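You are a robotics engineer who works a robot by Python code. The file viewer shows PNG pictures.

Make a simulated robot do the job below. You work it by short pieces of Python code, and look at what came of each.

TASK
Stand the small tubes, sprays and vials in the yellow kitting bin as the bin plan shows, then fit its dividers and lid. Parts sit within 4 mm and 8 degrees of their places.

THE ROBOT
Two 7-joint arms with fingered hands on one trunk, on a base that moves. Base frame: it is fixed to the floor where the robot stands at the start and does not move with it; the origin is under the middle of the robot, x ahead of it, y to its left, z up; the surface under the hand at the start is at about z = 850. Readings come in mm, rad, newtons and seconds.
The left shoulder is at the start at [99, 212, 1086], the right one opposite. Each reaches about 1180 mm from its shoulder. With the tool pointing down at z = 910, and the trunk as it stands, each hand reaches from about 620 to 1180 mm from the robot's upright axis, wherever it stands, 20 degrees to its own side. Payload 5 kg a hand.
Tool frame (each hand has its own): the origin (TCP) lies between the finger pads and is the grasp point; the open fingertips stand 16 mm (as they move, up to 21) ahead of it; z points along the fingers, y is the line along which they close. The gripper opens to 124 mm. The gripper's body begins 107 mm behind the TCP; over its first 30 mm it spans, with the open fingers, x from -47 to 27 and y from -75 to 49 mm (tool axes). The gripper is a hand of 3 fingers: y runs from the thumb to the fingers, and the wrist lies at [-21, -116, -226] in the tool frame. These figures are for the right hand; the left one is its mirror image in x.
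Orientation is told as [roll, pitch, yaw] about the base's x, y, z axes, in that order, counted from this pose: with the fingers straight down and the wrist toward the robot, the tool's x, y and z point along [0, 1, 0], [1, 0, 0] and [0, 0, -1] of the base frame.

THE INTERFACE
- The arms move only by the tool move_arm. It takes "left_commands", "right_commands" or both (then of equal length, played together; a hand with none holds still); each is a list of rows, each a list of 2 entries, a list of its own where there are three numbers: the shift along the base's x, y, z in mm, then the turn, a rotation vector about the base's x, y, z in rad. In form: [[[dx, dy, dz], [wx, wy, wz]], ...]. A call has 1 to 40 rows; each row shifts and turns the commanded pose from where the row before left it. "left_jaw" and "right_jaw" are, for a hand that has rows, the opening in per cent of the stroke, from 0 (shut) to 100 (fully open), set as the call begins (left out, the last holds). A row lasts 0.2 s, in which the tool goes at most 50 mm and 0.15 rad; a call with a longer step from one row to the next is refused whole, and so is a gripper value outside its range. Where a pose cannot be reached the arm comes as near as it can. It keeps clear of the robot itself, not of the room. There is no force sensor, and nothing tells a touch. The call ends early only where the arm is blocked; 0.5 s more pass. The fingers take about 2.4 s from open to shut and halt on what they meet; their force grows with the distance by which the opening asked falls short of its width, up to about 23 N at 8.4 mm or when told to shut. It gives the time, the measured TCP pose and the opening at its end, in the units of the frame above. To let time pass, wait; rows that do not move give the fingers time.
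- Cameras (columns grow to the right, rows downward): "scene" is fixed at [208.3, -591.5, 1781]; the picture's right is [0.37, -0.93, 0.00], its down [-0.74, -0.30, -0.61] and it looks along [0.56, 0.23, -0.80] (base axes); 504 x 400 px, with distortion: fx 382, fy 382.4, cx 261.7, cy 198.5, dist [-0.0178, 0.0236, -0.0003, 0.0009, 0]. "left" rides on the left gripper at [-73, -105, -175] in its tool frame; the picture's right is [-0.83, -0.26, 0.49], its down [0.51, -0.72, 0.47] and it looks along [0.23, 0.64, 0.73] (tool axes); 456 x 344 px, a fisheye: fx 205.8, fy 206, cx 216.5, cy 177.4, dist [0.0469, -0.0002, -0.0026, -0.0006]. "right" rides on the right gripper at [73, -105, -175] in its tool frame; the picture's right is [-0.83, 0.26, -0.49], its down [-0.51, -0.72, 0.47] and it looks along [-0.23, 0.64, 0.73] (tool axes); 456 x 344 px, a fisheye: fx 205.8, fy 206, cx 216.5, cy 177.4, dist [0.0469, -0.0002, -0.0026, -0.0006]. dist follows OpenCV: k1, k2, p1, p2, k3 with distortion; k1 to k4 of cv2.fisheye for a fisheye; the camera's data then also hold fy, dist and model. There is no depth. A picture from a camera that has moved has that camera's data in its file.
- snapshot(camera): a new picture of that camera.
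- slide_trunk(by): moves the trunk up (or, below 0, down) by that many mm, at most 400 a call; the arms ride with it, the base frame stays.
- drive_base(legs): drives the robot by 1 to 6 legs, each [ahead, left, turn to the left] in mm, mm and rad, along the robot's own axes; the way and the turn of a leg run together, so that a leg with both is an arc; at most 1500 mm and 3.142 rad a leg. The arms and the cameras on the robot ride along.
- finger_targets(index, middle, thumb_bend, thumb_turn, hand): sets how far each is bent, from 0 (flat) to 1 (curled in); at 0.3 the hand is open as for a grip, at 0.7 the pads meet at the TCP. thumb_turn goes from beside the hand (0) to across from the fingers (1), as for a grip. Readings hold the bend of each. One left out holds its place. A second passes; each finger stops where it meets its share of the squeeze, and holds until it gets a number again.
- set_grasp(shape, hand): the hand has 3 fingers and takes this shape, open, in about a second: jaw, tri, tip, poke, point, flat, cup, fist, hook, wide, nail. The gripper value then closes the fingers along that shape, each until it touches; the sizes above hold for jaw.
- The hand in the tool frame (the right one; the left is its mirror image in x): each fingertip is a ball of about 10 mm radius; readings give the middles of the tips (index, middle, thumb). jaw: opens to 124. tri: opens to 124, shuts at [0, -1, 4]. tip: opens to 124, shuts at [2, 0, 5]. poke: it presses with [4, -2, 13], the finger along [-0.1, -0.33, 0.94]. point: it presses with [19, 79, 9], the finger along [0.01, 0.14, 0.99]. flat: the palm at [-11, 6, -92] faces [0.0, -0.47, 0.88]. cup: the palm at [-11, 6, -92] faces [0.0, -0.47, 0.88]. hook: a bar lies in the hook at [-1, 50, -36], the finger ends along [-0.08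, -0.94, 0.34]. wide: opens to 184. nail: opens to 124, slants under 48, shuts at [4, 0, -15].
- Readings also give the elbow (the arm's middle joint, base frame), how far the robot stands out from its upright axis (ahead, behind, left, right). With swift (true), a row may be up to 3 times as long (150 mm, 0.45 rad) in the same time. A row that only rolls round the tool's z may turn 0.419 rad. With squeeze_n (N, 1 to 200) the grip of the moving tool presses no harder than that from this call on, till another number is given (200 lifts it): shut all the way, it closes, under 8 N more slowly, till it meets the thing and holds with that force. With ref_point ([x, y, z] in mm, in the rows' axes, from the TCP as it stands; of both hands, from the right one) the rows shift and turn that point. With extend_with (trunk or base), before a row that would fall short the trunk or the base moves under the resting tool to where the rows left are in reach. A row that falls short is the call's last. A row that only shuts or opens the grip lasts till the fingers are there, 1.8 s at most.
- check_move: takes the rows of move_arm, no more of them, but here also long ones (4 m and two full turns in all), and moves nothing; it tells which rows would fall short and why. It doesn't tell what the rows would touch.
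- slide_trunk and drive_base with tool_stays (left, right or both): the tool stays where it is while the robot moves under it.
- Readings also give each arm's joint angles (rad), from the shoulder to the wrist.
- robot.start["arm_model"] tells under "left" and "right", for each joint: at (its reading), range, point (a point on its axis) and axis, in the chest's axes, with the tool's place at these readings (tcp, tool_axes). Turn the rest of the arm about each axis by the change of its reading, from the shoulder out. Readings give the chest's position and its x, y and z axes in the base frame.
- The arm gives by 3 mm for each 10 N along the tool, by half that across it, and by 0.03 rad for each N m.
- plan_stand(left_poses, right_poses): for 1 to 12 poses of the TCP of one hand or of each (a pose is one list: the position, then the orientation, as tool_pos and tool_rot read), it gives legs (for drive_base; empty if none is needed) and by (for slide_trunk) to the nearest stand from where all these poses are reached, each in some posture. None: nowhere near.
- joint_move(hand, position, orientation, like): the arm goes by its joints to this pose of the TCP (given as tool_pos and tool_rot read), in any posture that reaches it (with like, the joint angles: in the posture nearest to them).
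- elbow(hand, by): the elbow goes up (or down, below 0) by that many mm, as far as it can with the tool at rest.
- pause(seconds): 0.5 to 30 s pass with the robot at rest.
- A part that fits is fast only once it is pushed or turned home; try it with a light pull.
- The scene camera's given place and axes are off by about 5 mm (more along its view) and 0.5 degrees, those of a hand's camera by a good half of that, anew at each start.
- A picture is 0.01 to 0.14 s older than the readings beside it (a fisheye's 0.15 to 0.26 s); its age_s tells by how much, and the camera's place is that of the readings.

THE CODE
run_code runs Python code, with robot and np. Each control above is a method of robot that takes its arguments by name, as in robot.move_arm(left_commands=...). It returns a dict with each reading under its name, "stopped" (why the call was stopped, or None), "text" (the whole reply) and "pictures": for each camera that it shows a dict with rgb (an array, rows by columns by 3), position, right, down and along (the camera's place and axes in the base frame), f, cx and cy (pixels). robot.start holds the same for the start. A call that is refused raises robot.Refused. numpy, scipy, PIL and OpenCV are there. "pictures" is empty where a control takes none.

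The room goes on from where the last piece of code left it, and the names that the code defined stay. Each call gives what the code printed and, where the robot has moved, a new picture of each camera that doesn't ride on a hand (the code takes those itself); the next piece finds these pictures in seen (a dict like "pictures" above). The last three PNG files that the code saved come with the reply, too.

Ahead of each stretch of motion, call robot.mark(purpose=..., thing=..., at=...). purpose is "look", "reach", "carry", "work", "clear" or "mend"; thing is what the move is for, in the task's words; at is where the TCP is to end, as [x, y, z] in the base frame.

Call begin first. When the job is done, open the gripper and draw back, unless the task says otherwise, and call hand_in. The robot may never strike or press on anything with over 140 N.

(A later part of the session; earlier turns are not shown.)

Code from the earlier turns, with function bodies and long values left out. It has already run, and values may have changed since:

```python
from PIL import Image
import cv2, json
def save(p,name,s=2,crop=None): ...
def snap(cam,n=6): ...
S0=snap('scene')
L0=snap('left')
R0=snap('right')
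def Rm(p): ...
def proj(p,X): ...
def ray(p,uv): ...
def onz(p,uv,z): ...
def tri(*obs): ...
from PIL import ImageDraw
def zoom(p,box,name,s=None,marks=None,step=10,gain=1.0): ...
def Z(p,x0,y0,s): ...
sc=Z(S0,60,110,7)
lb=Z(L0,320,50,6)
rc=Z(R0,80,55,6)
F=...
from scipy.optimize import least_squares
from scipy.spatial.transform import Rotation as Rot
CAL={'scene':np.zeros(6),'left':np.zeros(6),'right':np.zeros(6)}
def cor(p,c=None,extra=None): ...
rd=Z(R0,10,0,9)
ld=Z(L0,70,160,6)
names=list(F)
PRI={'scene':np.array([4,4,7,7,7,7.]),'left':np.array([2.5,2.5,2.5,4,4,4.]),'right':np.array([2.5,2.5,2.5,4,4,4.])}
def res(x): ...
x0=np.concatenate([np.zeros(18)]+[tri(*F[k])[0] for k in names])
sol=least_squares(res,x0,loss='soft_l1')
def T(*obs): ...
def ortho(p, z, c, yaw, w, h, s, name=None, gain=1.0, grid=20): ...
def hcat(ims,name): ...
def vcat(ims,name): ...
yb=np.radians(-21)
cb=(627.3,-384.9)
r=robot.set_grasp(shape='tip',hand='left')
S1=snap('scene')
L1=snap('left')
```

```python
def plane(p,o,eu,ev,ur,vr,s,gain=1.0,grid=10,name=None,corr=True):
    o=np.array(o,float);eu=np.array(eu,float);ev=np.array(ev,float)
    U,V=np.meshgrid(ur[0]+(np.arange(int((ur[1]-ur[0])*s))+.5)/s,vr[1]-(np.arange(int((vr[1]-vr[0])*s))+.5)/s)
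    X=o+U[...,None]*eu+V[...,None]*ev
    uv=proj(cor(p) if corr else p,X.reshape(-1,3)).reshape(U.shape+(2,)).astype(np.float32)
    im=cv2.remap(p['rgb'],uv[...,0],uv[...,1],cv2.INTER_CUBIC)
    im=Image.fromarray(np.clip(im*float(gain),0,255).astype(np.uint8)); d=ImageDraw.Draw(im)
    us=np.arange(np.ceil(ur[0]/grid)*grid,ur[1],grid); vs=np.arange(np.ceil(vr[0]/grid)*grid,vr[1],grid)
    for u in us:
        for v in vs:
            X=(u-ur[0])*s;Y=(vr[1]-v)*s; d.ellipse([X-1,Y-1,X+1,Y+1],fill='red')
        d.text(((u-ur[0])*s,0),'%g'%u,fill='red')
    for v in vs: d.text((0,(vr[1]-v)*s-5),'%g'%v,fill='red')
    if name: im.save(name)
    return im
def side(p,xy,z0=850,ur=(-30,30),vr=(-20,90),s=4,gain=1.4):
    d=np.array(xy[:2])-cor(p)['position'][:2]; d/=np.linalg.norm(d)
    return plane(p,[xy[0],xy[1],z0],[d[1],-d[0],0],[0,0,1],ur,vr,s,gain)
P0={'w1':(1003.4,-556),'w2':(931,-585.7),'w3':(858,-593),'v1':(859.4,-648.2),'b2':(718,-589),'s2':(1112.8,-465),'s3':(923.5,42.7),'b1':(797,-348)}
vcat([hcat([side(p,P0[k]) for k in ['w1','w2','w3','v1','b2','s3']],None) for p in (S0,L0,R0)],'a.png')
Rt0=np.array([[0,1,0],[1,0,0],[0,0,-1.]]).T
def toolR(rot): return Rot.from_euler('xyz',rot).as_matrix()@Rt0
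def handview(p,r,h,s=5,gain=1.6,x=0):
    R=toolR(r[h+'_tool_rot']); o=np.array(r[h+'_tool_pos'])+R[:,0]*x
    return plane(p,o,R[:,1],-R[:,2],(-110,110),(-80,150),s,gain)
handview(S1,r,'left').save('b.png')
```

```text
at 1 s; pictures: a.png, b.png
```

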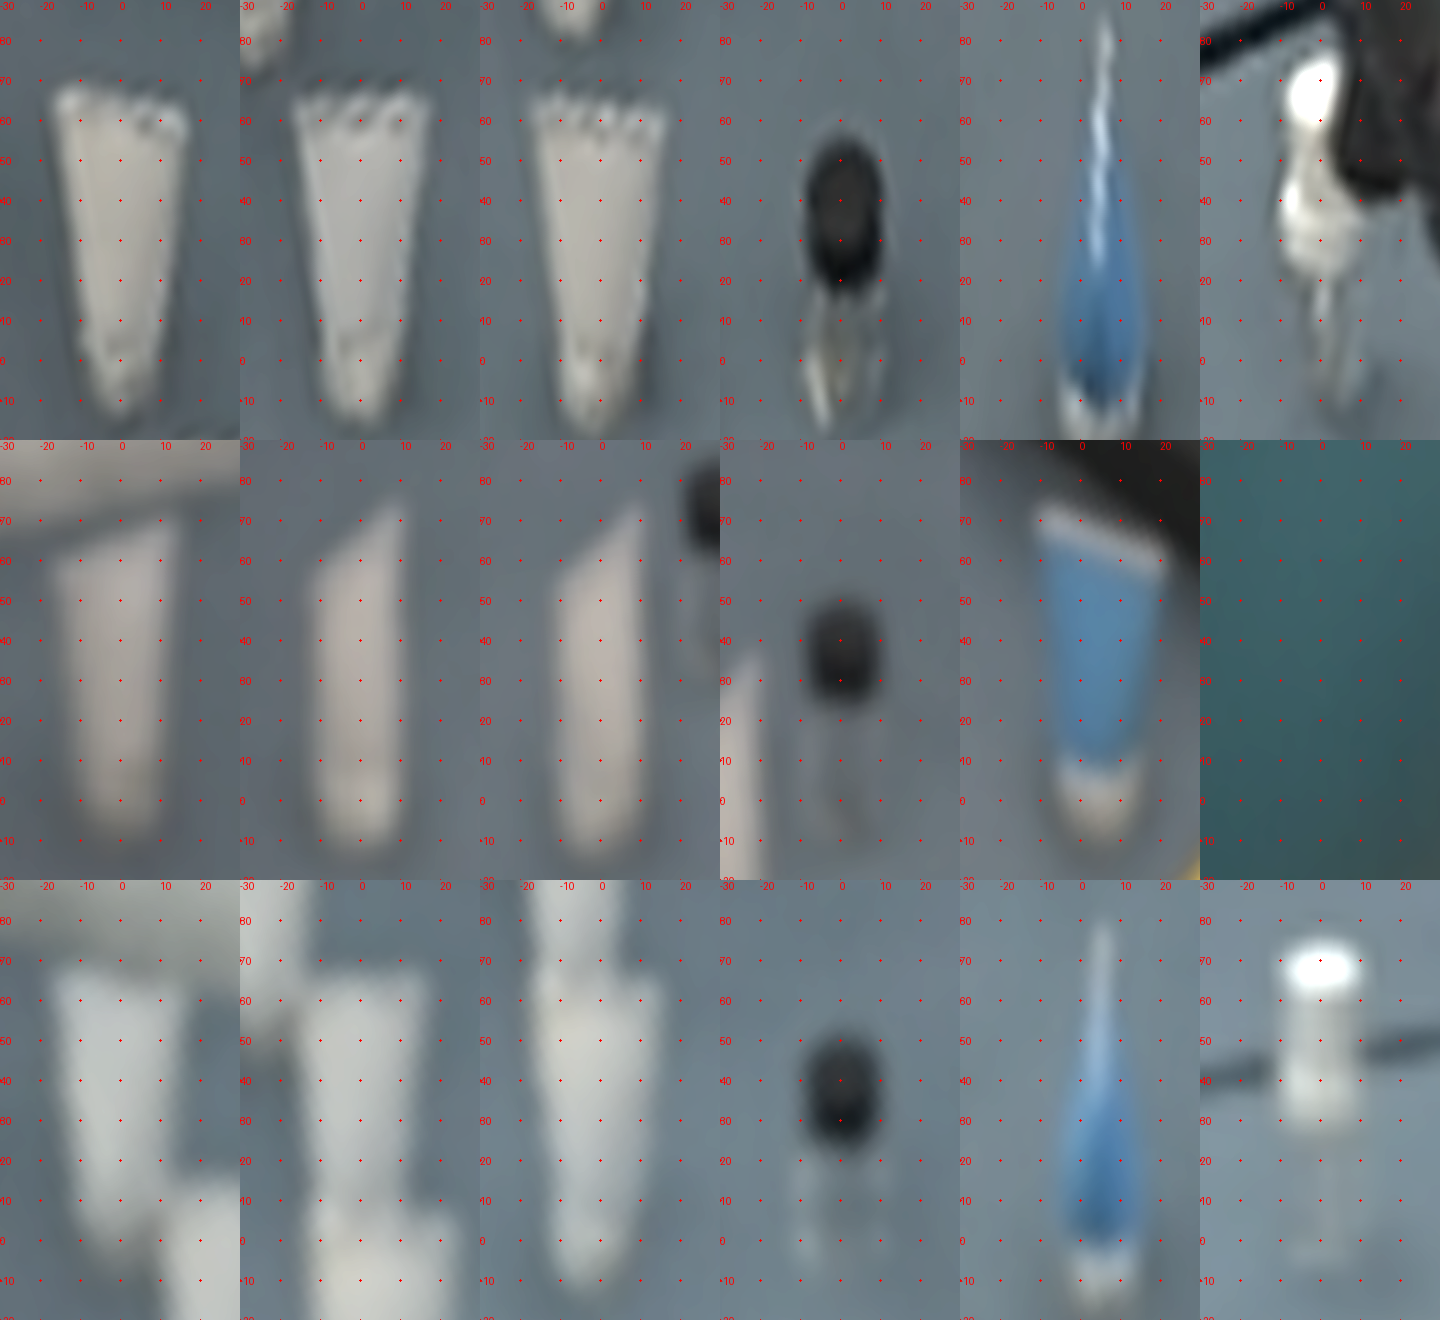

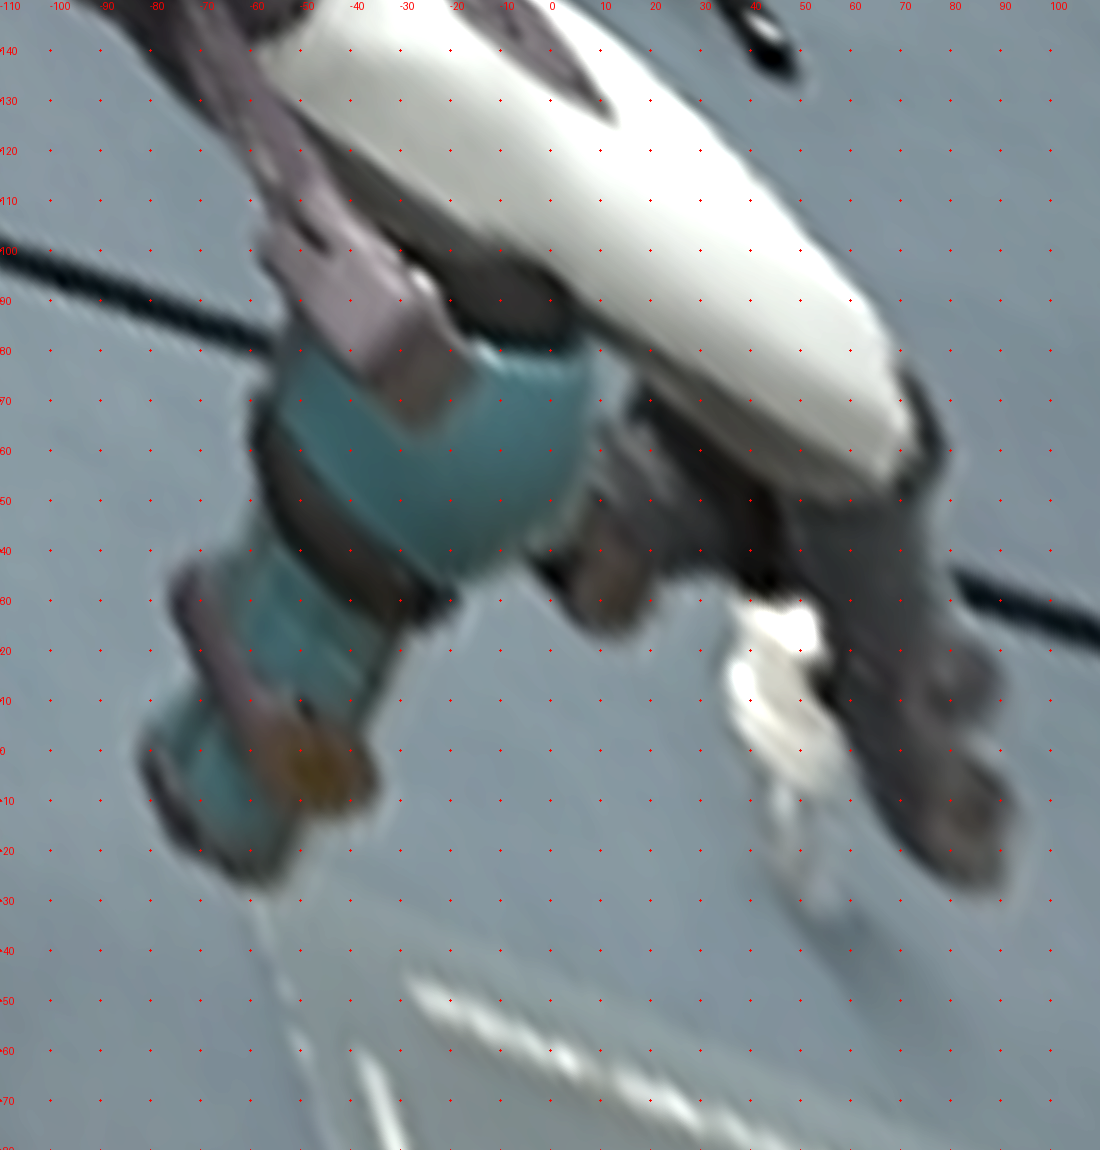

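```python
from scipy.spatial import ConvexHull
from scipy.ndimage import gaussian_filter
ang=np.linspace(0,2*np.pi,24,endpoint=False)
def ring(rx,ry,z): return np.stack([rx*np.cos(ang),ry*np.sin(ang),np.full(len(ang),float(z))],1)
def rect(a,b,z): return np.array([[a,b,z],[-a,b,z],[-a,-b,z],[a,-b,z]],float)
DIM={'tube':dict(H=65,W=16.5,rc=9.3,hc=9,rb=10.3,hk=5),'vial':dict(H=42,r=9.5,hc=10),'spray':dict(H=68,r=8,r2=10,h1=47,h2=33)}
def comps(kind,D=None):
    if kind in('w','b'):
        D=D or DIM['tube']; zk=D['H']-D['hk']
        return [np.vstack([ring(D['rc'],D['rc'],0),ring(D['rc'],D['rc'],D['hc'])]),
                np.vstack([ring(D['rb'],D['rb'],D['hc']),rect(D['W']-.3,1,zk)]),
                np.vstack([rect(D['W'],.9,zk),rect(D['W'],.9,D['H'])])]
    if kind=='v':
        D=D or DIM['vial']
        return [np.vstack([ring(10,10,0),ring(10,10,D['H']-D['hc']-3)]),np.vstack([ring(D['r'],D['r'],D['H']-D['hc']),ring(D['r'],D['r'],D['H'])]),ring(D['r'],D['r'],D['H'])]
    if kind=='s':
        D=D or DIM['spray']
        return [np.vstack([ring(10,10,0),ring(10,10,D['h2'])]),np.vstack([ring(D['r2'],D['r2'],D['h2']),ring(D['r2'],D['r2'],D['h1'])]),np.vstack([ring(D['r'],D['r'],D['h1']),ring(D['r'],D['r'],D['H'])]),ring(D['r'],D['r'],D['H'])]
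def poseM(x,y,z,yaw,tx=0,ty=0):
    return Rot.from_rotvec([tx,ty,0]).as_matrix()@Rot.from_euler('z',yaw).as_matrix(),np.array([x,y,z],float)
def hull2(uv):
    h=ConvexHull(uv,qhull_options='QJ'); return h
SS=3
def alphas(q,cs,R,t,box,sig):
    x0,y0,x1,y1=box
    U,V=np.meshgrid(x0-.5+(np.arange((x1-x0)*SS)+.5)/SS,y0-.5+(np.arange((y1-y0)*SS)+.5)/SS)
    A=[]
    for c in cs:
        uv=proj(q,c@R.T+t); e=ConvexHull(uv).equations
        sd=np.max(e[:,0,None,None]*U+e[:,1,None,None]*V+e[:,2,None,None],0)
        a=np.clip(.5-sd*SS,0,1); A=[b*(1-a) for b in A]+[a]
    return [gaussian_filter(a,sig*SS)[SS//2::SS,SS//2::SS] for a in A]
SIG={'scene':.55,'left':1.0,'right':1.0}
def mkview(p,cs,R,t,m=4,excl=None):
    q=cor(p); uv=proj(q,np.vstack(cs)@R.T+t)
    H,W=p['rgb'].shape[:2]
    box=(max(int(uv[:,0].min())-m,0),max(int(uv[:,1].min())-m,0),min(int(uv[:,0].max())+m+2,W),min(int(uv[:,1].max())+m+2,H))
    U,V=np.meshgrid(np.arange(box[0],box[2]),np.arange(box[1],box[3]))
    e=ConvexHull(uv).equations; mask=np.max(e[:,0,None,None]*U+e[:,1,None,None]*V+e[:,2,None,None],0)<m
    if excl is not None: mask&=~excl[box[1]:box[3],box[0]:box[2]]
    return dict(p=p,q=q,box=box,mask=mask,U=(U-U.mean())/20,V=(V-V.mean())/20,I=p['rgb'][box[1]:box[3],box[0]:box[2]].astype(float))
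def viewres(v,cs,R,t,shadow=True,full=False):
    A=alphas(v['q'],cs,R,t,v['box'],SIG[v['p']['cam']]); bg=1-sum(A)
    B=[bg,bg*v['U'],bg*v['V']]+A+[A[1]*v['U'],A[1]*v['V']]
    if shadow: B.append(bg*alphas(v['q'],[ring(13,13,0)],R,t,v['box'],2.5)[0])
    B=np.stack([b[v['mask']] for b in B],1); I=v['I'][v['mask']]
    c=np.linalg.solve(B.T@B+1e-3*np.eye(B.shape[1]),B.T@I)
    return (B@c-I).ravel()
def fitpart(kind,views,x,y,yaw=0,z=850,it=2,freez=False,excl={},D=None):
    cs=comps(kind,D); par=np.array([x,y,np.degrees(yaw)/4,z],float)
    idx=[0,1]+([2] if kind in 'wb' else [])+([3] if freez else [])
    def P(a):
        b=par.copy(); b[idx]=par[idx]+a-100; return poseM(b[0],b[1],b[3],np.radians(b[2]*4))
    for _ in range(it):
        vs=[mkview(p,cs,*P(np.full(len(idx),100.)),excl=excl.get(id(p))) for p in views]
        f=lambda a: np.concatenate([viewres(v,cs,*P(a)) for v in vs])
        s=least_squares(f,np.full(len(idx),100.),diff_step=2e-3,loss='soft_l1',f_scale=6,max_nfev=15)
        par[idx]+=s.x-100
    return np.array([par[0],par[1],np.radians(par[2]*4),par[3]]),np.sqrt(np.mean(s.fun**2))
def overlay(p,cs,R,t,size=260,m=8,gain=1.3,pts=None):
    q=cor(p); uv=proj(q,np.vstack(cs)@R.T+t); c=(uv.min(0)+uv.max(0))/2; h=int((uv.max(0)-uv.min(0)).max()/2+m)
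    x0,y0=int(c[0])-h,int(c[1])-h; s=size/(2*h)
    im=Image.fromarray(np.clip(p['rgb']*float(gain),0,255).astype(np.uint8)).crop((x0,y0,x0+2*h,y0+2*h)).resize((size,size),Image.BICUBIC); d=ImageDraw.Draw(im)
    for c in cs:
        u=proj(q,c@R.T+t); u=(u[ConvexHull(u).vertices]-[x0-.5,y0-.5])*s
        d.line([tuple(a) for a in u]+[tuple(u[0])],fill=(255,0,0))
    if pts is not None:
        for u in (proj(q,pts)-[x0-.5,y0-.5])*s: d.ellipse([u[0]-2,u[1]-2,u[0]+2,u[1]+2],fill=(0,255,0))
    return im
def showpart(k,views,**kw):
    a=PT[k]; return hcat([overlay(p,comps(k[0]),*poseM(a[0],a[1],a[3],a[2]),**kw) for p in views],None)
def crimp(p,a,b):
    A=onz(cor(p),a,915);B=onz(cor(p),b,915); c=(A+B)/2; return c[0],c[1],np.arctan2(*(A-B)[1::-1])
init={'w1':((1003.4,-556,np.radians(79)),(S0,L0)),'w2':((931,-585.7,np.radians(88)),(S0,L0)),'w3':((858,-593,np.radians(82)),(S0,L0)),
'v1':((859.4,-648.2,0),(S0,L0,R0)),'b2':((716,-594,0),(S0,L0,R0)),'s2':((1112.8,-465,0),(S0,R0)),'s3':((923.5,42.7,0),(S1,R0)),
'b1':(crimp(L0,lb(95,605)[1],lb(181,637)[1]),(S0,L0,R0)),'b3':(crimp(R0,rc(78,1052)[1],rc(190,1041)[1]),(S0,R0)),
's1':((567,-566.3,0),(S0,R0)),'w5':(crimp(L0,ld(516,652)[1],ld(540,692)[1]),(S0,L0))}
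a=onz(cor(R0),rc(615,963)[1],892); init['v2']=((a[0],a[1],0),(R0,))
init['w4']=(crimp(R0,rc(528,1187)[1],rc(440,1236)[1]),(R0,))
PT={}
import time; t0=time.time()
for k,(a,vs) in init.items():
    PT[k],e=fitpart(k[0],vs,*a); print(k,np.round(a,2),PT[k][:2].round(1),np.degrees(PT[k][2]).round(1),round(e,1))
print(time.time()-t0)
ks=list(init)
vcat([hcat([showpart(k,init[k][1],size=220) for k in g],None) for g in (['w1','w2','w3'],['v1','b2'],['s2','s3','s1'],['b1','b3'],['w5','v2','w4'])],'a.png')
```

```text
w1 [1003.4  -556.      1.38] [1005.3 -556.7] 87.5 4.7
w2 [ 931.   -585.7     1.54] [ 931.1 -586.1] 97.7 4.2
w3 [ 858.   -593.      1.43] [ 857.6 -592.6] 91.4 4.6
v1 [ 859.4 -648.2    0. ] [ 859.1 -649.2] 0.0 4.5
b2 [ 716 -594    0] [ 715.1 -593.9] -2.7 6.0
s2 [1112.8 -465.     0. ] [1113.1 -465.6] 0.0 9.6
s3 [923.5  42.7   0. ] [919.7  38.7] 0.0 15.8
b1 [ 7.8918e+02 -3.6438e+02  5.1000e-01] [ 790.3 -365.1] 29.7 16.1
b3 [ 478.87 -551.65    2.21] [ 479.4 -551.8] 126.0 4.8
s1 [ 567.  -566.3    0. ] [ 566.5 -567. ] 0.0 8.3
w5 [7.4728e+02 1.4947e+02 4.6000e-01] [745.8 147.2] 41.1 12.9
v2 [ 594.37 -679.75    0.  ] [ 595.7 -681.1] 0.0 3.2
w4 [ 4.8489e+02 -6.6731e+02 -6.3000e-01] [ 482.9 -668.1] -29.7 4.3
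3.77156138420105
at 1 s; pictures: a.png
```

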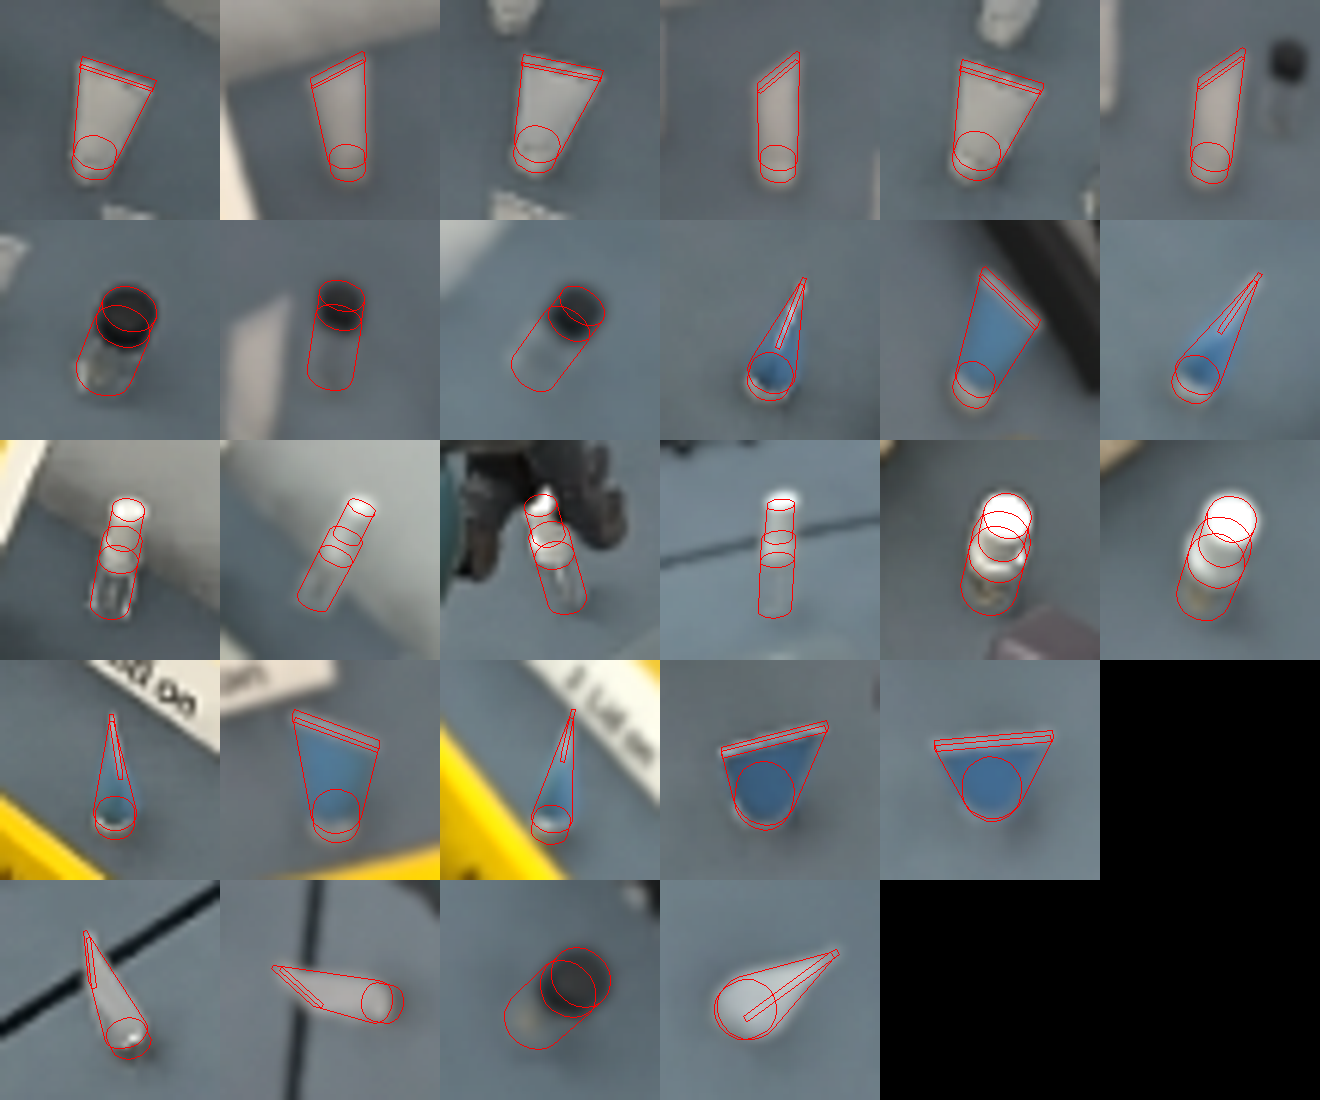

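```python
ST=dict(r)
def upd(x):
    ST.update({k:v for k,v in x.items() if k not in('pictures',)}); return x
def pos(h): return np.array(ST[h+'_tool_pos'],float)
def rot(h): return Rot.from_euler('xyz',ST[h+'_tool_rot'])
def Y(deg,pitch=0,roll=0):
    # yaw, then lean about the hand's own horizontal axes
    return Rot.from_euler('z',deg,degrees=True)*Rot.from_euler('xy',[roll,pitch],degrees=True)
def mkrows(p0,R0_,wps,v=45,w=0.14,blend=25,ease=(0.5,),end=(0.6,0.3),n=None):
    P=[np.array(p0,float)];Q=[R0_]
    for p,q in wps: P.append(np.array(p,float)); Q.append(Q[-1] if q is None else q)
    # dense polyline, in cost units
    dp=[P[0]];dq=[Q[0]]
    for i in range(1,len(P)):
        rv=(Q[i]*Q[i-1].inv()).as_rotvec(); m=int(max(np.linalg.norm(P[i]-P[i-1])/2,np.linalg.norm(rv)/.006))+1
        for j in range(1,m+1):
            dp.append(P[i-1]+(P[i]-P[i-1])*j/m); dq.append(Rot.from_rotvec(rv*j/m)*Q[i-1])
    dp=np.array(dp); dq=Rot.concatenate(dq)
    if blend and len(P)>2:
        k=int(blend/2); sm=dp.copy()
        for i in range(len(dp)):
            kk=min(k,i,len(dp)-1-i); sm[i]=dp[i-kk:i+kk+1].mean(0)
        dp=sm
    c=np.maximum(np.linalg.norm(np.diff(dp,axis=0),axis=1)/v,(dq[1:]*dq[:-1].inv()).magnitude()/w)+1e-9
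    s=np.concatenate([[0],np.cumsum(c)]); tot=s[-1]
    mid=max(0,int(np.ceil(tot-sum(ease)-sum(end))))
    if n: mid=max(mid,n-len(ease)-len(end))
    wt=np.array(list(ease)+[1]*mid+list(end)); ts=np.concatenate([[0],np.cumsum(wt)/wt.sum()*tot])
    from scipy.spatial.transform import Slerp
    pp=np.stack([np.interp(ts,s,dp[:,i]) for i in range(3)],1); qq=Slerp(s,dq)(np.clip(ts,0,tot))
    return [[(pp[i+1]-pp[i]).round(3).tolist(),(qq[i+1]*qq[i].inv()).as_rotvec().round(5).tolist()] for i in range(len(wt))]
def brief(h):
    print(h,'t',ST['time_s'],ST[h+'_tool_pos'],np.degrees(ST[h+'_tool_rot']).round(1),'gap',ST[h+'_finger_gap'],'tips',ST[h+'_fingertips'],'q',ST[h+'_joint angles'],'elb',ST[h+'_elbow'],'STOP' if ST['stopped'] else '',ST['stopped'] or '')
def go(h,wps,jaw=None,sq=None,check=False,extra={},**kw):
    rows=mkrows(pos(h),rot(h),wps,**kw)
    if check:
        x=robot.check_move(**{h+'_commands':rows}); print(len(rows),x['text']); return x
    a={h+'_commands':rows}; a.update(extra)
    if jaw is not None: a[h+'_jaw']=jaw
    if sq is not None: a['squeeze_n']=sq
    x=upd(robot.move_arm(**a)); brief(h)
    if 'short' in x['text']: print(x['text'])
    return x
def bn(u,v,z=None):
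    a=np.array([np.cos(yb),np.sin(yb)]); b=np.array([np.sin(yb),-np.cos(yb)]); p=np.array(cb)+u*b+v*a
    return p if z is None else np.array([p[0],p[1],z])
a=PT['w5']
x=go('left',[([a[0],a[1],1000],Y(-49)),([a[0],a[1],905],Y(-49)),([a[0],a[1],1000],Y(-49)),(bn(-88,42,1000),Y(-21)),(bn(-88,42,910),Y(-21))],check=True)
x=go('left',[([a[0],a[1],1000],Y(-49)),(bn(-88,42,1000),Y(-111)),(bn(-88,42,910),Y(-111))],check=True)
x=go('right',[(bn(88,-42,1000),Y(-21)),(bn(88,-42,910),Y(-21)),(bn(-88,-42,910),Y(-21))],check=True)
x=go('right',[(bn(88,-42,1000),Y(69)),(bn(88,-42,910),Y(69)),(bn(-88,-42,910),Y(69))],check=True)
print(x.keys())
```

```text
25 left hand would fall short: row 9 (row 9: joint 7 at its end (1 is at the shoulder); short by 22.0 mm and 0.017 rad; another posture of the arm reaches the last pose; with extend_with the robot looks for a place from which the rows are in reach)
left fingertips at the last pose, as now bent (base frame): [[761.0, -344.0, 907.0], [700.0, -305.0, 962.0], [632.0, -293.0, 909.0]]
21 left hand would fall short: row 8, 9, 10, 11, 12, 13, 14, 15, 16, 17, 18 (row 8: joint 7 at its end (1 is at the shoulder); short by 3.0 mm and 0.035 rad; another posture of the arm reaches the last pose; with extend_with the robot looks for a place from which the rows are in reach)
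left fingertips at the last pose, as now bent (base frame): [[674.0, -380.0, 907.0], [712.0, -319.0, 962.0], [724.0, -251.0, 909.0]]
13 right hand would fall short: row 3, 4, 5, 6, 9, 10, 11, 12 (row 3: joint 2, 7 at its end (1 is at the shoulder); short by 13.0 mm and 0.035 rad; another posture of the arm reaches the last pose; with extend_with the robot looks for a place from which the rows are in reach)
right fingertips at the last pose, as now bent (base frame): [[689.0, -304.0, 905.0], [681.0, -328.0, 904.0], [552.0, -261.0, 907.0]]
16 every row is in reach
right fingertips at the last pose, as now bent (base frame): [[636.0, -218.0, 906.0], [660.0, -226.0, 905.0], [593.0, -354.0, 907.0]]
dict_keys(['stopped', 'text', 'every row is in reach', 'right fingertips at the last pose, as now bent (base frame)', 'pictures'])
at 1 s; pictures: scene
```

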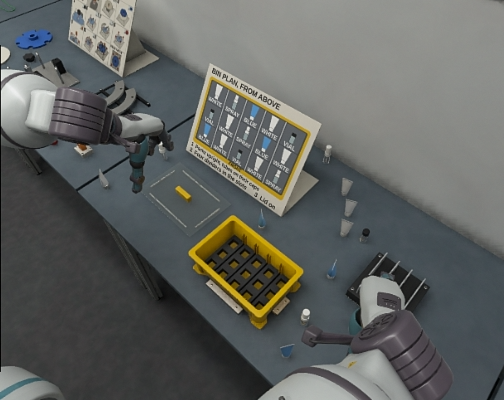

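```python
AM=robot.start['arm_model']
def rodr(a,t):
    K=np.array([[0,-a[2],a[1]],[a[2],0,-a[0]],[-a[1],a[0],0]]); return np.eye(3)+np.sin(t)*K+(1-np.cos(t))*K@K
AMn={h:{k:np.array(v,float) for k,v in AM[h].items()} for h in AM}
for h in AMn: AMn[h]['axis']/=np.linalg.norm(AMn[h]['axis'],axis=1)[:,None]
def chest(): return np.array(ST['chest position'],float),np.array(ST['chest axes'],float).T
def fk(h,q,ch=None,jac=False):
    m=AMn[h]; cp,cR=ch or chest(); R=cR.copy(); t=cp.copy(); pts=[];axs=[]
    for i in range(7):
        pts.append(R@m['point'][i]+t); axs.append(R@m['axis'][i])
        Ri=rodr(m['axis'][i],q[i]-m['at'][i]); t=t+R@(m['point'][i]-Ri@m['point'][i]); R=R@Ri
    p=R@m['tcp']+t; Rt=R@m['tool_axes'].T
    pts=np.array(pts);axs=np.array(axs)
    if jac: return p,Rt,np.vstack([np.cross(axs,p-pts).T,axs.T*300]),pts
    return p,Rt,pts
def ik(h,p,R,q0,ch=None,n=60,center=0.0):
    q=np.array(q0,float); lo,hi=AMn[h]['range'].T; Rd=R.as_matrix()@Rt0
    for i in range(n):
        pp,Rt,J,pts=fk(h,q,ch,True); e=np.concatenate([p-pp,300*cv2.Rodrigues(Rd@Rt.T)[0].ravel()])
        if np.linalg.norm(e)<.3 and not center: break
        e=e*min(1,150/np.linalg.norm(e))
        Jp=J.T@np.linalg.inv(J@J.T+100*np.eye(6)); dq=Jp@e
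        at=((q<=lo+1e-6)&(dq<0))|((q>=hi-1e-6)&(dq>0))
        if at.any():
            J=J*(~at); Jp=J.T@np.linalg.inv(J@J.T+100*np.eye(6)); dq=Jp@e
        if center and i<n-8:
            g=-((q-(lo+hi)/2)/((hi-lo)/2))**5; dq+=center*(np.eye(7)-Jp@J)@g
        q=np.clip(q+dq,lo,hi)
    return q,np.linalg.norm(e),pts
def margin(h,q): lo,hi=AMn[h]['range'].T; return np.minimum(q-lo,hi-q).min()
for h in ('left','right'): print(fk(h,ST[h+'_joint angles'])[0].round(1),pos(h),fk(h,ST[h+'_joint angles'])[2].round())
rng=np.random.default_rng(0)
def branches(h,p,R,ch=None,N=30):
    lo,hi=AMn[h]['range'].T; out=[]
    for _ in range(N):
        q,e,pts=ik(h,np.array(p,float),R,rng.uniform(lo,hi),ch,n=80,center=.3)
        if e<1 and not any(np.abs(q-o[0]).max()<.6 for o in out): out.append((q,margin(h,q),pts[3]))
    return sorted(out,key=lambda o:-o[1])
for h,p,ys in (('right',bn(0,0,910),(-66,-21,24,69,114,159)),('left',bn(-60,0,910),(24,-21,-66,-111)),('left',[746,147,910],(-49,))):
    for y in ys:
        print(h,np.round(p),y)
        for q,m,e in branches(h,p,Y(y),N=20): print('    ',q.round(2),round(m,2),e.round())
```

```text
[ 680.2 -135.8 1130. ] [ 679.6 -134.3 1128.7] [[ 100.  127. 1087.]
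 [ 100.  211. 1087.]
 [ 230.  252. 1131.]
 [ 541.  314. 1246.]
 [ 571.  179. 1290.]
 [ 564. -114. 1356.]
 [ 598. -114. 1312.]]
[ 495.6 -669.3 1115.9] [ 495.3 -669.7 1116.2] [[ 1.000e+02 -1.280e+02  1.087e+03]
 [ 1.000e+02 -2.120e+02  1.087e+03]
 [ 6.100e+01 -2.910e+02  1.200e+03]
 [ 1.000e+00 -4.950e+02  1.461e+03]
 [ 1.210e+02 -5.750e+02  1.441e+03]
 [ 3.800e+02 -6.910e+02  1.341e+03]
 [ 4.130e+02 -6.910e+02  1.297e+03]]
right [ 627. -385.  910.] -66
     [ 0.07  2.23  0.46  2.23 -1.79  1.45 -0.91] 0.28 [ 290. -580. 1330.]
     [ 0.03  2.18  0.53  2.23  1.33 -1.51  2.22] 0.28 [ 290. -593. 1307.]
     [ 2.4   1.21 -1.67  2.23 -2.03  1.94 -1.08] 0.07 [ 301. -646. 1122.]
     [ 2.34  1.21 -1.61  2.23  1.1  -1.96  2.05] 0.05 [ 302. -647. 1113.]
right [ 627. -385.  910.] -21
     [ 0.32  2.01  0.24  2.3  -2.    1.06 -1.67] 0.21 [ 197. -642. 1277.]
     [ 1.91  1.41 -1.13  2.3  -2.11  1.5  -1.91] 0.21 [ 208. -679. 1070.]
     [ 0.04  1.81  0.62  2.3   1.1  -1.27  1.36] 0.21 [ 197. -672. 1180.]
     [ 1.7   1.39 -0.9   2.3   1.01 -1.54  1.21] 0.21 [ 211. -678. 1051.]
     [ 1.53 -0.4   0.71  2.3  -0.73 -1.98 -0.8 ] 0.0 [469. -47. 828.]
right [ 627. -385.  910.] 24
     [ 1.17  1.44 -0.35  2.17  1.43 -1.16  0.25] 0.34 [ 166. -685. 1041.]
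     [ 1.75  1.51 -0.99  2.17  1.47 -1.07  0.26] 0.34 [ 160. -688. 1079.]
     [ 0.11  1.65  0.6   2.17 -1.63  0.96 -2.87] 0.13 [ 155. -687. 1124.]
     [ 1.8   1.52 -1.04  2.17 -1.67  1.06 -2.88] 0.12 [ 160. -688. 1081.]
     [ 0.39  2.53 -0.27  2.17  0.21  0.14  1.97] 0.03 [ 226. -493. 1455.]
     [ 0.38  2.57 -0.28  2.17 -2.69 -0.15 -1.41] 0.0 [ 232. -481. 1461.]
right [ 627. -385.  910.] 69
code12:22: RuntimeWarning: divide by zero encountered in scalar divide
  e=e*min(1,150/np.linalg.norm(e))
     [-0.34  1.74  1.01  1.93 -1.02  1.1   2.32] 0.59 [ 200. -679. 1132.]
     [ 1.79  1.4  -1.    1.93 -1.16  1.25  2.41] 0.59 [ 207. -679. 1060.]
     [-0.21  1.75  0.87  1.93  2.15 -1.07 -0.84] 0.59 [ 200. -678. 1144.]
     [ 1.42  1.33 -0.57  1.93  1.9  -1.35 -0.69] 0.59 [ 215. -672. 1015.]
     [ 0.27  2.04  0.15  1.93 -0.6   0.82  2.01] 0.53 [ 210. -637. 1281.]
     [ 2.72 -0.3   2.04  1.93  1.48  1.72  0.47] 0.1 [ 512. -102. 1305.]
right [ 627. -385.  910.] 114
     [-0.14  2.05  0.61  1.72 -0.6   1.36  1.42] 0.52 [ 288. -627. 1237.]
     [ 2.11  1.24 -1.35  1.72 -0.94  1.64  1.7 ] 0.37 [ 289. -653. 1076.]
     [ 1.97  1.22 -1.17  1.72  2.17 -1.68 -1.41] 0.32 [ 292. -651. 1055.]
     [ 2.71 -0.28  2.11  1.72  1.07  1.81 -0.05] 0.12 [ 518. -109. 1297.]
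     [ 2.52 -0.36  1.87  1.72 -1.94 -1.99  3.  ] 0.0 [ 539.  -76. 1222.]
right [ 627. -385.  910.] 159
     [-0.19  2.27  0.57  1.66 -0.65  1.65  0.76] 0.29 [ 357. -565. 1286.]
     [-0.39  2.14  0.91  1.66  2.35 -1.77 -2.24] 0.23 [ 352. -599. 1216.]
     [ 2.37  1.08 -1.7   1.66 -0.94  1.94  1.05] 0.06 [ 354. -617. 1126.]
     [ 2.29  1.08 -1.59  1.66  2.18 -1.98 -2.06] 0.03 [ 355. -618. 1109.]
     [ 2.7  -0.38  2.15  1.66 -2.42 -1.7   2.51] 0.02 [ 509.  -62. 1286.]
     [ 2.68 -0.39  2.13  1.66  0.73  1.72 -0.65] 0.01 [ 511.  -57. 1278.]
left [ 649. -329.  910.] 24
     [ 2.46 -0.2  -1.7   1.52  1.28 -1.74  2.1 ] 0.2 [ 548.   82. 1200.]
     [ 2.52 -0.21 -1.76  1.52 -1.79  1.67 -1.03] 0.19 [ 539.   77. 1225.]
left [ 649. -329.  910.] -21
     [ 2.26 -0.   -1.52  1.71  1.   -1.47  1.37] 0.4 [ 577.  174. 1114.]
     [ 2.38 -0.   -1.64  1.71 -2.04  1.36 -1.7 ] 0.4 [ 571.  174. 1170.]
left [ 649. -329.  910.] -66
     [ 2.09  0.08 -1.34  1.66  1.22 -1.2   0.42] 0.48 [ 577.  216. 1041.]
     [ 1.42 -0.4  -0.58  1.66 -2.71  1.86  2.97] 0.0 [428.   6. 803.]
left [ 649. -329.  910.] -111
     [ 2.26  0.04 -1.54  1.39 -1.13  1.09  2.46] 0.44 [ 578.  194. 1115.]
     [ 2.05  0.01 -1.27  1.39  1.73 -1.3  -0.61] 0.41 [ 575.  179. 1027.]
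left [746 147 910] -49
     [ 1.9   0.91 -1.07  1.91  1.42 -1.23  0.09] 0.6 [ 409.  569. 1007.]
     [-0.46  2.23  1.06  1.91  1.76 -0.72  0.08] 0.33 [ 391.  569. 1217.]
     [ 1.42  0.41 -0.26  1.91 -2.15  1.85  2.99] 0.01 [438. 394. 799.]
     [-0.06  2.57  0.43  1.91 -0.6   0.31  2.69] 0.0 [ 385.  459. 1382.]
at 1 s; pictures: none, as the robot has not moved
```

```python
import warnings; warnings.filterwarnings('ignore')
np.set_printoptions(suppress=True,linewidth=160)
def sweep(h,q1,n=11):
    q0=np.array(ST[h+'_joint angles'])
    for s in np.linspace(0,1,n):
        p,R,pts=fk(h,q0+(q1-q0)*s); print(round(s,1),p.round(),'cam',(p+R@np.array([73 if h=='right' else -73,-105,-175])).round(),'wrist',pts[5].round(),'elb',pts[3].round())
ql,e,_=ik('left',np.array([746,147,1010.]),Y(-49),[1.9,0.91,-1.07,1.91,1.42,-1.23,0.09],center=.1); print(ql.round(2),e); sweep('left',ql)
for k,ys in (('w1',(-2.5,)),('w2',(8,)),('w3',(1,)),('b2',(87,)),('b1',(120,-60)),('b3',(36,)),('w4',(60,)),('s2',(45,)),('s1',(69,)),('v2',(69,))):
    for y in ys:
        print(k,y)
        for q,m,e in branches('right',[PT[k][0],PT[k][1],905],Y(y),N=14): print('    ',q.round(2),round(m,2),e.round())
```

```text
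[ 2.06  0.88 -1.06  1.87  1.53 -1.34  0.11] 1.9691137908567693e-13
0.0 [ 680. -136. 1130.] cam [ 575. -208. 1305.] wrist [ 564. -114. 1356.] elb [ 541.  314. 1246.]
0.1 [ 619. -196. 1126.] cam [ 584. -187. 1340.] wrist [ 587.  -80. 1350.] elb [ 541.  342. 1224.]
0.2 [ 567. -238. 1182.] cam [ 617. -148. 1372.] wrist [ 607.  -45. 1343.] elb [ 538.  369. 1202.]
0.3 [ 560. -248. 1276.] cam [ 669.  -94. 1383.] wrist [ 626.   -9. 1333.] elb [ 532.  396. 1180.]
0.4 [ 611. -221. 1368.] cam [ 721.  -34. 1361.] wrist [ 642.   28. 1322.] elb [ 524.  422. 1159.]
0.5 [ 706. -161. 1415.] cam [ 755.   22. 1311.] wrist [ 656.   65. 1309.] elb [ 514.  448. 1138.]
0.6 [ 810.  -84. 1395.] cam [ 759.   68. 1249.] wrist [ 668.  102. 1295.] elb [ 501.  472. 1119.]
0.7 [ 882.   -7. 1312.] cam [ 733.  101. 1198.] wrist [ 676.  139. 1281.] elb [ 486.  496. 1101.]
0.8 [ 896.   58. 1195.] cam [ 692.  127. 1170.] wrist [ 682.  176. 1266.] elb [ 468.  519. 1085.]
0.9 [ 845.  107. 1083.] cam [ 651.  151. 1169.] wrist [ 686.  212. 1250.] elb [ 448.  540. 1070.]
1.0 [ 746.  147. 1010.] cam [ 622.  178. 1185.] wrist [ 686.  248. 1236.] elb [ 427.  561. 1057.]
w1 -2.5
     [ 1.98  0.76 -0.89  0.85  1.08 -1.2   0.  ] 0.81 [ 460. -523. 1028.]
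     [ 1.81  0.52 -0.13  0.85  0.5  -1.41 -0.21] 0.6 [ 499. -448.  962.]
     [ 1.86  0.26  0.48  0.85 -0.08 -1.47 -0.5 ] 0.54 [ 542. -353.  964.]
     [ 2.09  0.06  1.17  0.85 -0.75 -1.33 -0.8 ] 0.46 [ 574. -273. 1046.]
     [2.31 0.03 1.7  0.85 1.91 1.13 2.2 ] 0.43 [ 575. -260. 1135.]
     [-0.7   2.34  1.14  0.85  1.84 -0.85  0.05] 0.23 [ 448. -535. 1156.]
     [-0.45  2.57  0.26  0.85 -0.35  0.6   2.86] 0.0 [ 475. -465. 1246.]
w2 8
     [ 1.81  0.9  -0.66  1.06  1.15 -1.3  -0.18] 0.71 [ 402. -572.  991.]
     [ 2.08  0.04  1.24  1.06 -0.7  -1.53 -1.13] 0.44 [ 574. -265. 1040.]
     [2.36 0.02 1.74 1.06 1.97 1.29 1.83] 0.42 [ 573. -256. 1155.]
     [-0.61  2.15  1.07  1.06  1.94 -0.83 -0.17] 0.41 [ 379. -595. 1165.]
     [-0.29  2.47  0.13  1.06 -0.12  0.57  2.47] 0.1 [ 422. -506. 1287.]
     [ 2.41  1.02 -1.83  1.06 -1.35  0.91  3.  ] 0.0 [ 377. -601. 1135.]
w3 1
     [ 1.84  1.16 -0.95  1.36  1.29 -1.18  0.12] 0.83 [ 312. -639. 1029.]
     [-0.37  2.01  0.84  1.36  1.75 -0.78  0.15] 0.56 [ 303. -635. 1188.]
     [ 2.14 -0.08  1.39  1.36 -0.86 -1.53 -1.25] 0.32 [ 579. -209. 1064.]
     [-0.09  2.54 -0.16  1.36  0.13  0.39  2.39] 0.03 [ 383. -489. 1357.]
     [-0.41  1.99  0.9   1.36 -1.42  0.8  -2.99] 0.01 [ 302. -637. 1179.]
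     [ 1.47  0.73  0.    1.36 -2.42  1.61  2.99] 0.01 [ 389. -532.  876.]
b2 87
     [-0.21  2.09  0.44  1.18 -0.41  1.41  1.34] 0.47 [ 308. -620. 1230.]
     [ 2.12  1.23 -1.35  1.18 -1.    1.67  1.64] 0.34 [ 294. -651. 1079.]
     [ 1.96  1.21 -1.11  1.18  2.05 -1.73 -1.47] 0.28 [ 298. -648. 1054.]
     [2.58 0.18 2.03 1.18 1.28 1.86 0.44] 0.15 [ 538. -327. 1243.]
     [-0.18  2.56 -0.36  1.18 -2.71 -1.41 -2.32] 0.0 [ 408. -485. 1334.]
b1 120
     [-0.71  2.29  1.25  1.18  2.4  -1.65 -1.8 ] 0.27 [ 434. -549. 1155.]
     [ 2.26  0.87 -1.58  1.18 -0.91  1.74  1.43] 0.27 [ 436. -554. 1107.]
     [-0.51  2.37  0.85  1.18 -0.51  1.55  1.21] 0.2 [ 438. -526. 1217.]
     [ 2.14  0.86 -1.35  1.18  2.11 -1.82 -1.66] 0.19 [ 438. -552. 1072.]
b1 -60
     [-0.33  2.3   0.84  1.83  1.28 -1.46  1.97] 0.26 [ 392. -550. 1262.]
     [ 2.39  0.96 -1.72  1.83 -2.08  1.75 -1.29] 0.26 [ 397. -585. 1138.]
     [-0.28  2.34  0.75  1.83 -1.82  1.41 -1.15] 0.23 [ 392. -539. 1282.]
     [ 1.48 -0.26  0.37  1.83 -0.97 -1.84  0.22] 0.14 [ 471. -101.  804.]
     [ 1.45 -0.17  0.28  1.83  2.26  1.92 -2.85] 0.08 [ 468. -142.  787.]
b3 36
     [-0.18  1.15  1.16  2.1   1.75 -1.39 -0.45] 0.41 [ -10. -662.  961.]
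     [ 1.95  1.96 -1.3   2.1   2.01 -0.99 -0.58] 0.41 [ -44. -668. 1134.]
     [ 0.96  2.28 -0.82  2.1  -0.32  0.56  1.9 ] 0.29 [  28. -593. 1370.]
     [ 0.56  2.57 -0.83  2.1  -2.56 -0.62 -2.05] 0.0 [ 152. -495. 1471.]
w4 60
     [ 1.31  1.95 -0.91  1.69 -0.64  1.19  1.71] 0.62 [  23. -668. 1217.]
     [ 1.94  1.84 -1.29  1.69  2.25 -1.36 -1.25] 0.61 [  11. -683. 1121.]
     [-0.34  1.29  1.24  1.69 -1.11  1.56  2.03] 0.45 [  25. -682. 1022.]
     [-0.2   1.28  1.14  1.69  2.   -1.6  -1.1 ] 0.4 [  31. -680. 1003.]
     [ 2.73  0.27  1.86  1.69 -1.88 -1.74 -2.85] 0.15 [ 495. -375. 1305.]
s2 45
s1 69
     [ 1.21  1.7  -0.59  1.74 -0.87  1.28  1.94] 0.73 [ 102. -689. 1137.]
     [-0.04  1.48  0.83  1.74 -1.04  1.44  2.05] 0.57 [ 108. -691. 1058.]
     [ 0.04  1.47  0.76  1.74  2.09 -1.45 -1.09] 0.56 [ 109. -691. 1053.]
     [ 0.6   2.07 -0.38  1.74 -0.36  1.02  1.55] 0.49 [ 140. -638. 1304.]
     [2.67 0.05 1.92 1.74 1.33 1.78 0.3 ] 0.23 [ 529. -270. 1292.]
v2 69
     [ 0.44  1.93 -0.17  1.39 -0.47  1.27  1.5 ] 0.64 [ 165. -663. 1237.]
     [-0.06  1.6   0.76  1.39  2.22 -1.5  -1.37] 0.5 [ 145. -690. 1101.]
     [ 1.72  1.54 -0.98  1.39  2.17 -1.54 -1.34] 0.47 [ 147. -690. 1085.]
     [ 1.62  1.54 -0.87  1.39 -0.98  1.54  1.8 ] 0.47 [ 147. -690. 1083.]
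     [ 1.06  1.49 -0.25  1.39  2.1  -1.59 -1.31] 0.42 [ 150. -689. 1060.]
     [2.64 0.29 1.93 1.39 1.3  1.81 0.42] 0.2 [ 512. -380. 1266.]
at 1 s; pictures: none, as the robot has not moved
```

```python
a=PT['w5']
robot.mark(purpose='reach',thing='white tube',at=[a[0],a[1],1010])
try:
    x=upd(robot.joint_move(hand='left',position=[a[0],a[1],1010],orientation=[0,0,np.radians(-49)],like=ql.round(3).tolist())); print(x['text'])
except robot.Refused as e: print('refused',e)
```

```text
time_s: 7.4
left_tool_pos: [745.1, 148.4, 1009.4]
left_tool_rot: [-0.001, -0.001, -0.855]
left_finger_gap: 118.7
left_shape: tip
left_bend: [0.32, 0.93, 0.3, 0.97]
left_fingertips: [[-0.9, 66.9, 5.2], [13.0, -3.4, -56.8], [-0.1, -72.0, 1.6]]
left_joint angles: [2.028, 0.869, -1.012, 1.864, 1.517, -1.367, 0.103]
left_elbow: [429.0, 555.1, 1047.0]
right_tool_pos: [495.4, -669.8, 1116.1]
right_tool_rot: [0.0, 0.001, 0.001]
right_finger_gap: 123.7
right_shape: jaw
right_bend: [0.3, 0.3, 0.3, 0.97]
right_fingertips: [[8.7, 71.7, 4.7], [-16.1, 72.2, 4.6], [-0.1, -72.6, 1.7]]
right_joint angles: [0.956, 2.56, -0.74, 1.854, -0.281, 0.672, 2.47]
right_elbow: [-0.5, -493.8, 1459.0]
trunk travel left (down, up): [-275.0, 288.0]
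robot x, y, heading: [-4.1, -1.1, -0.003]
stands out: [805.0, 297.0, 652.0, 758.0]
chest position: [83.6, -0.6, 1098.6]
chest axes: [[0.8074, 0.0001, -0.59], [0.0, 1.0, 0.0001], [0.59, -0.0001, 0.8074]]
at 7 s; pictures: scene
```

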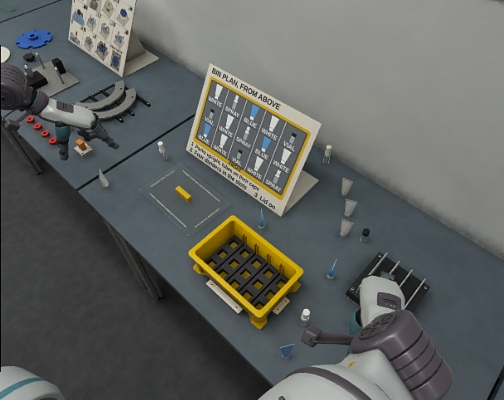

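```python
def look(h,n=5):
    p=snap(h,n); p['tool']=(pos(h),rot(h)); p['tips']=np.array(ST[h+'_fingertips']); return p
L2=look('left'); S2=snap('scene')
print(fitpart('w',[L2],*PT['w5'][:3]), fitpart('w',[L2,L0,S2],*PT['w5'][:3]))
save(L2,'a.png',3)
a=PT['w5']
go('left',[([a[0],a[1],950],Y(-49))],jaw=20,n=10)
L3=look('left'); S3=snap('scene'); save(L3,'b.png',3); handview(S3,ST,'left').save('c.png')
```

```text
(array([742.57436333, 146.94287167,   0.5649544 , 850.        ]), np.float64(3.24893985382148)) (array([743.85232184, 147.22024636,   0.59360702, 850.        ]), np.float64(10.024501478780051))
left t 9.8 [746.0, 145.5, 949.7] [ -0.1  -0.1 -49. ] gap 25.5 tips [[-1.7, 16.9, 4.0], [12.3, -4.6, -57.8], [-1.0, -21.3, 2.5]] q [1.936, 0.887, -1.028, 1.894, 1.456, -1.297, 0.093] elb [417.1, 562.2, 1017.2]
at 10 s; pictures: scene, a.png, b.png, c.png
```

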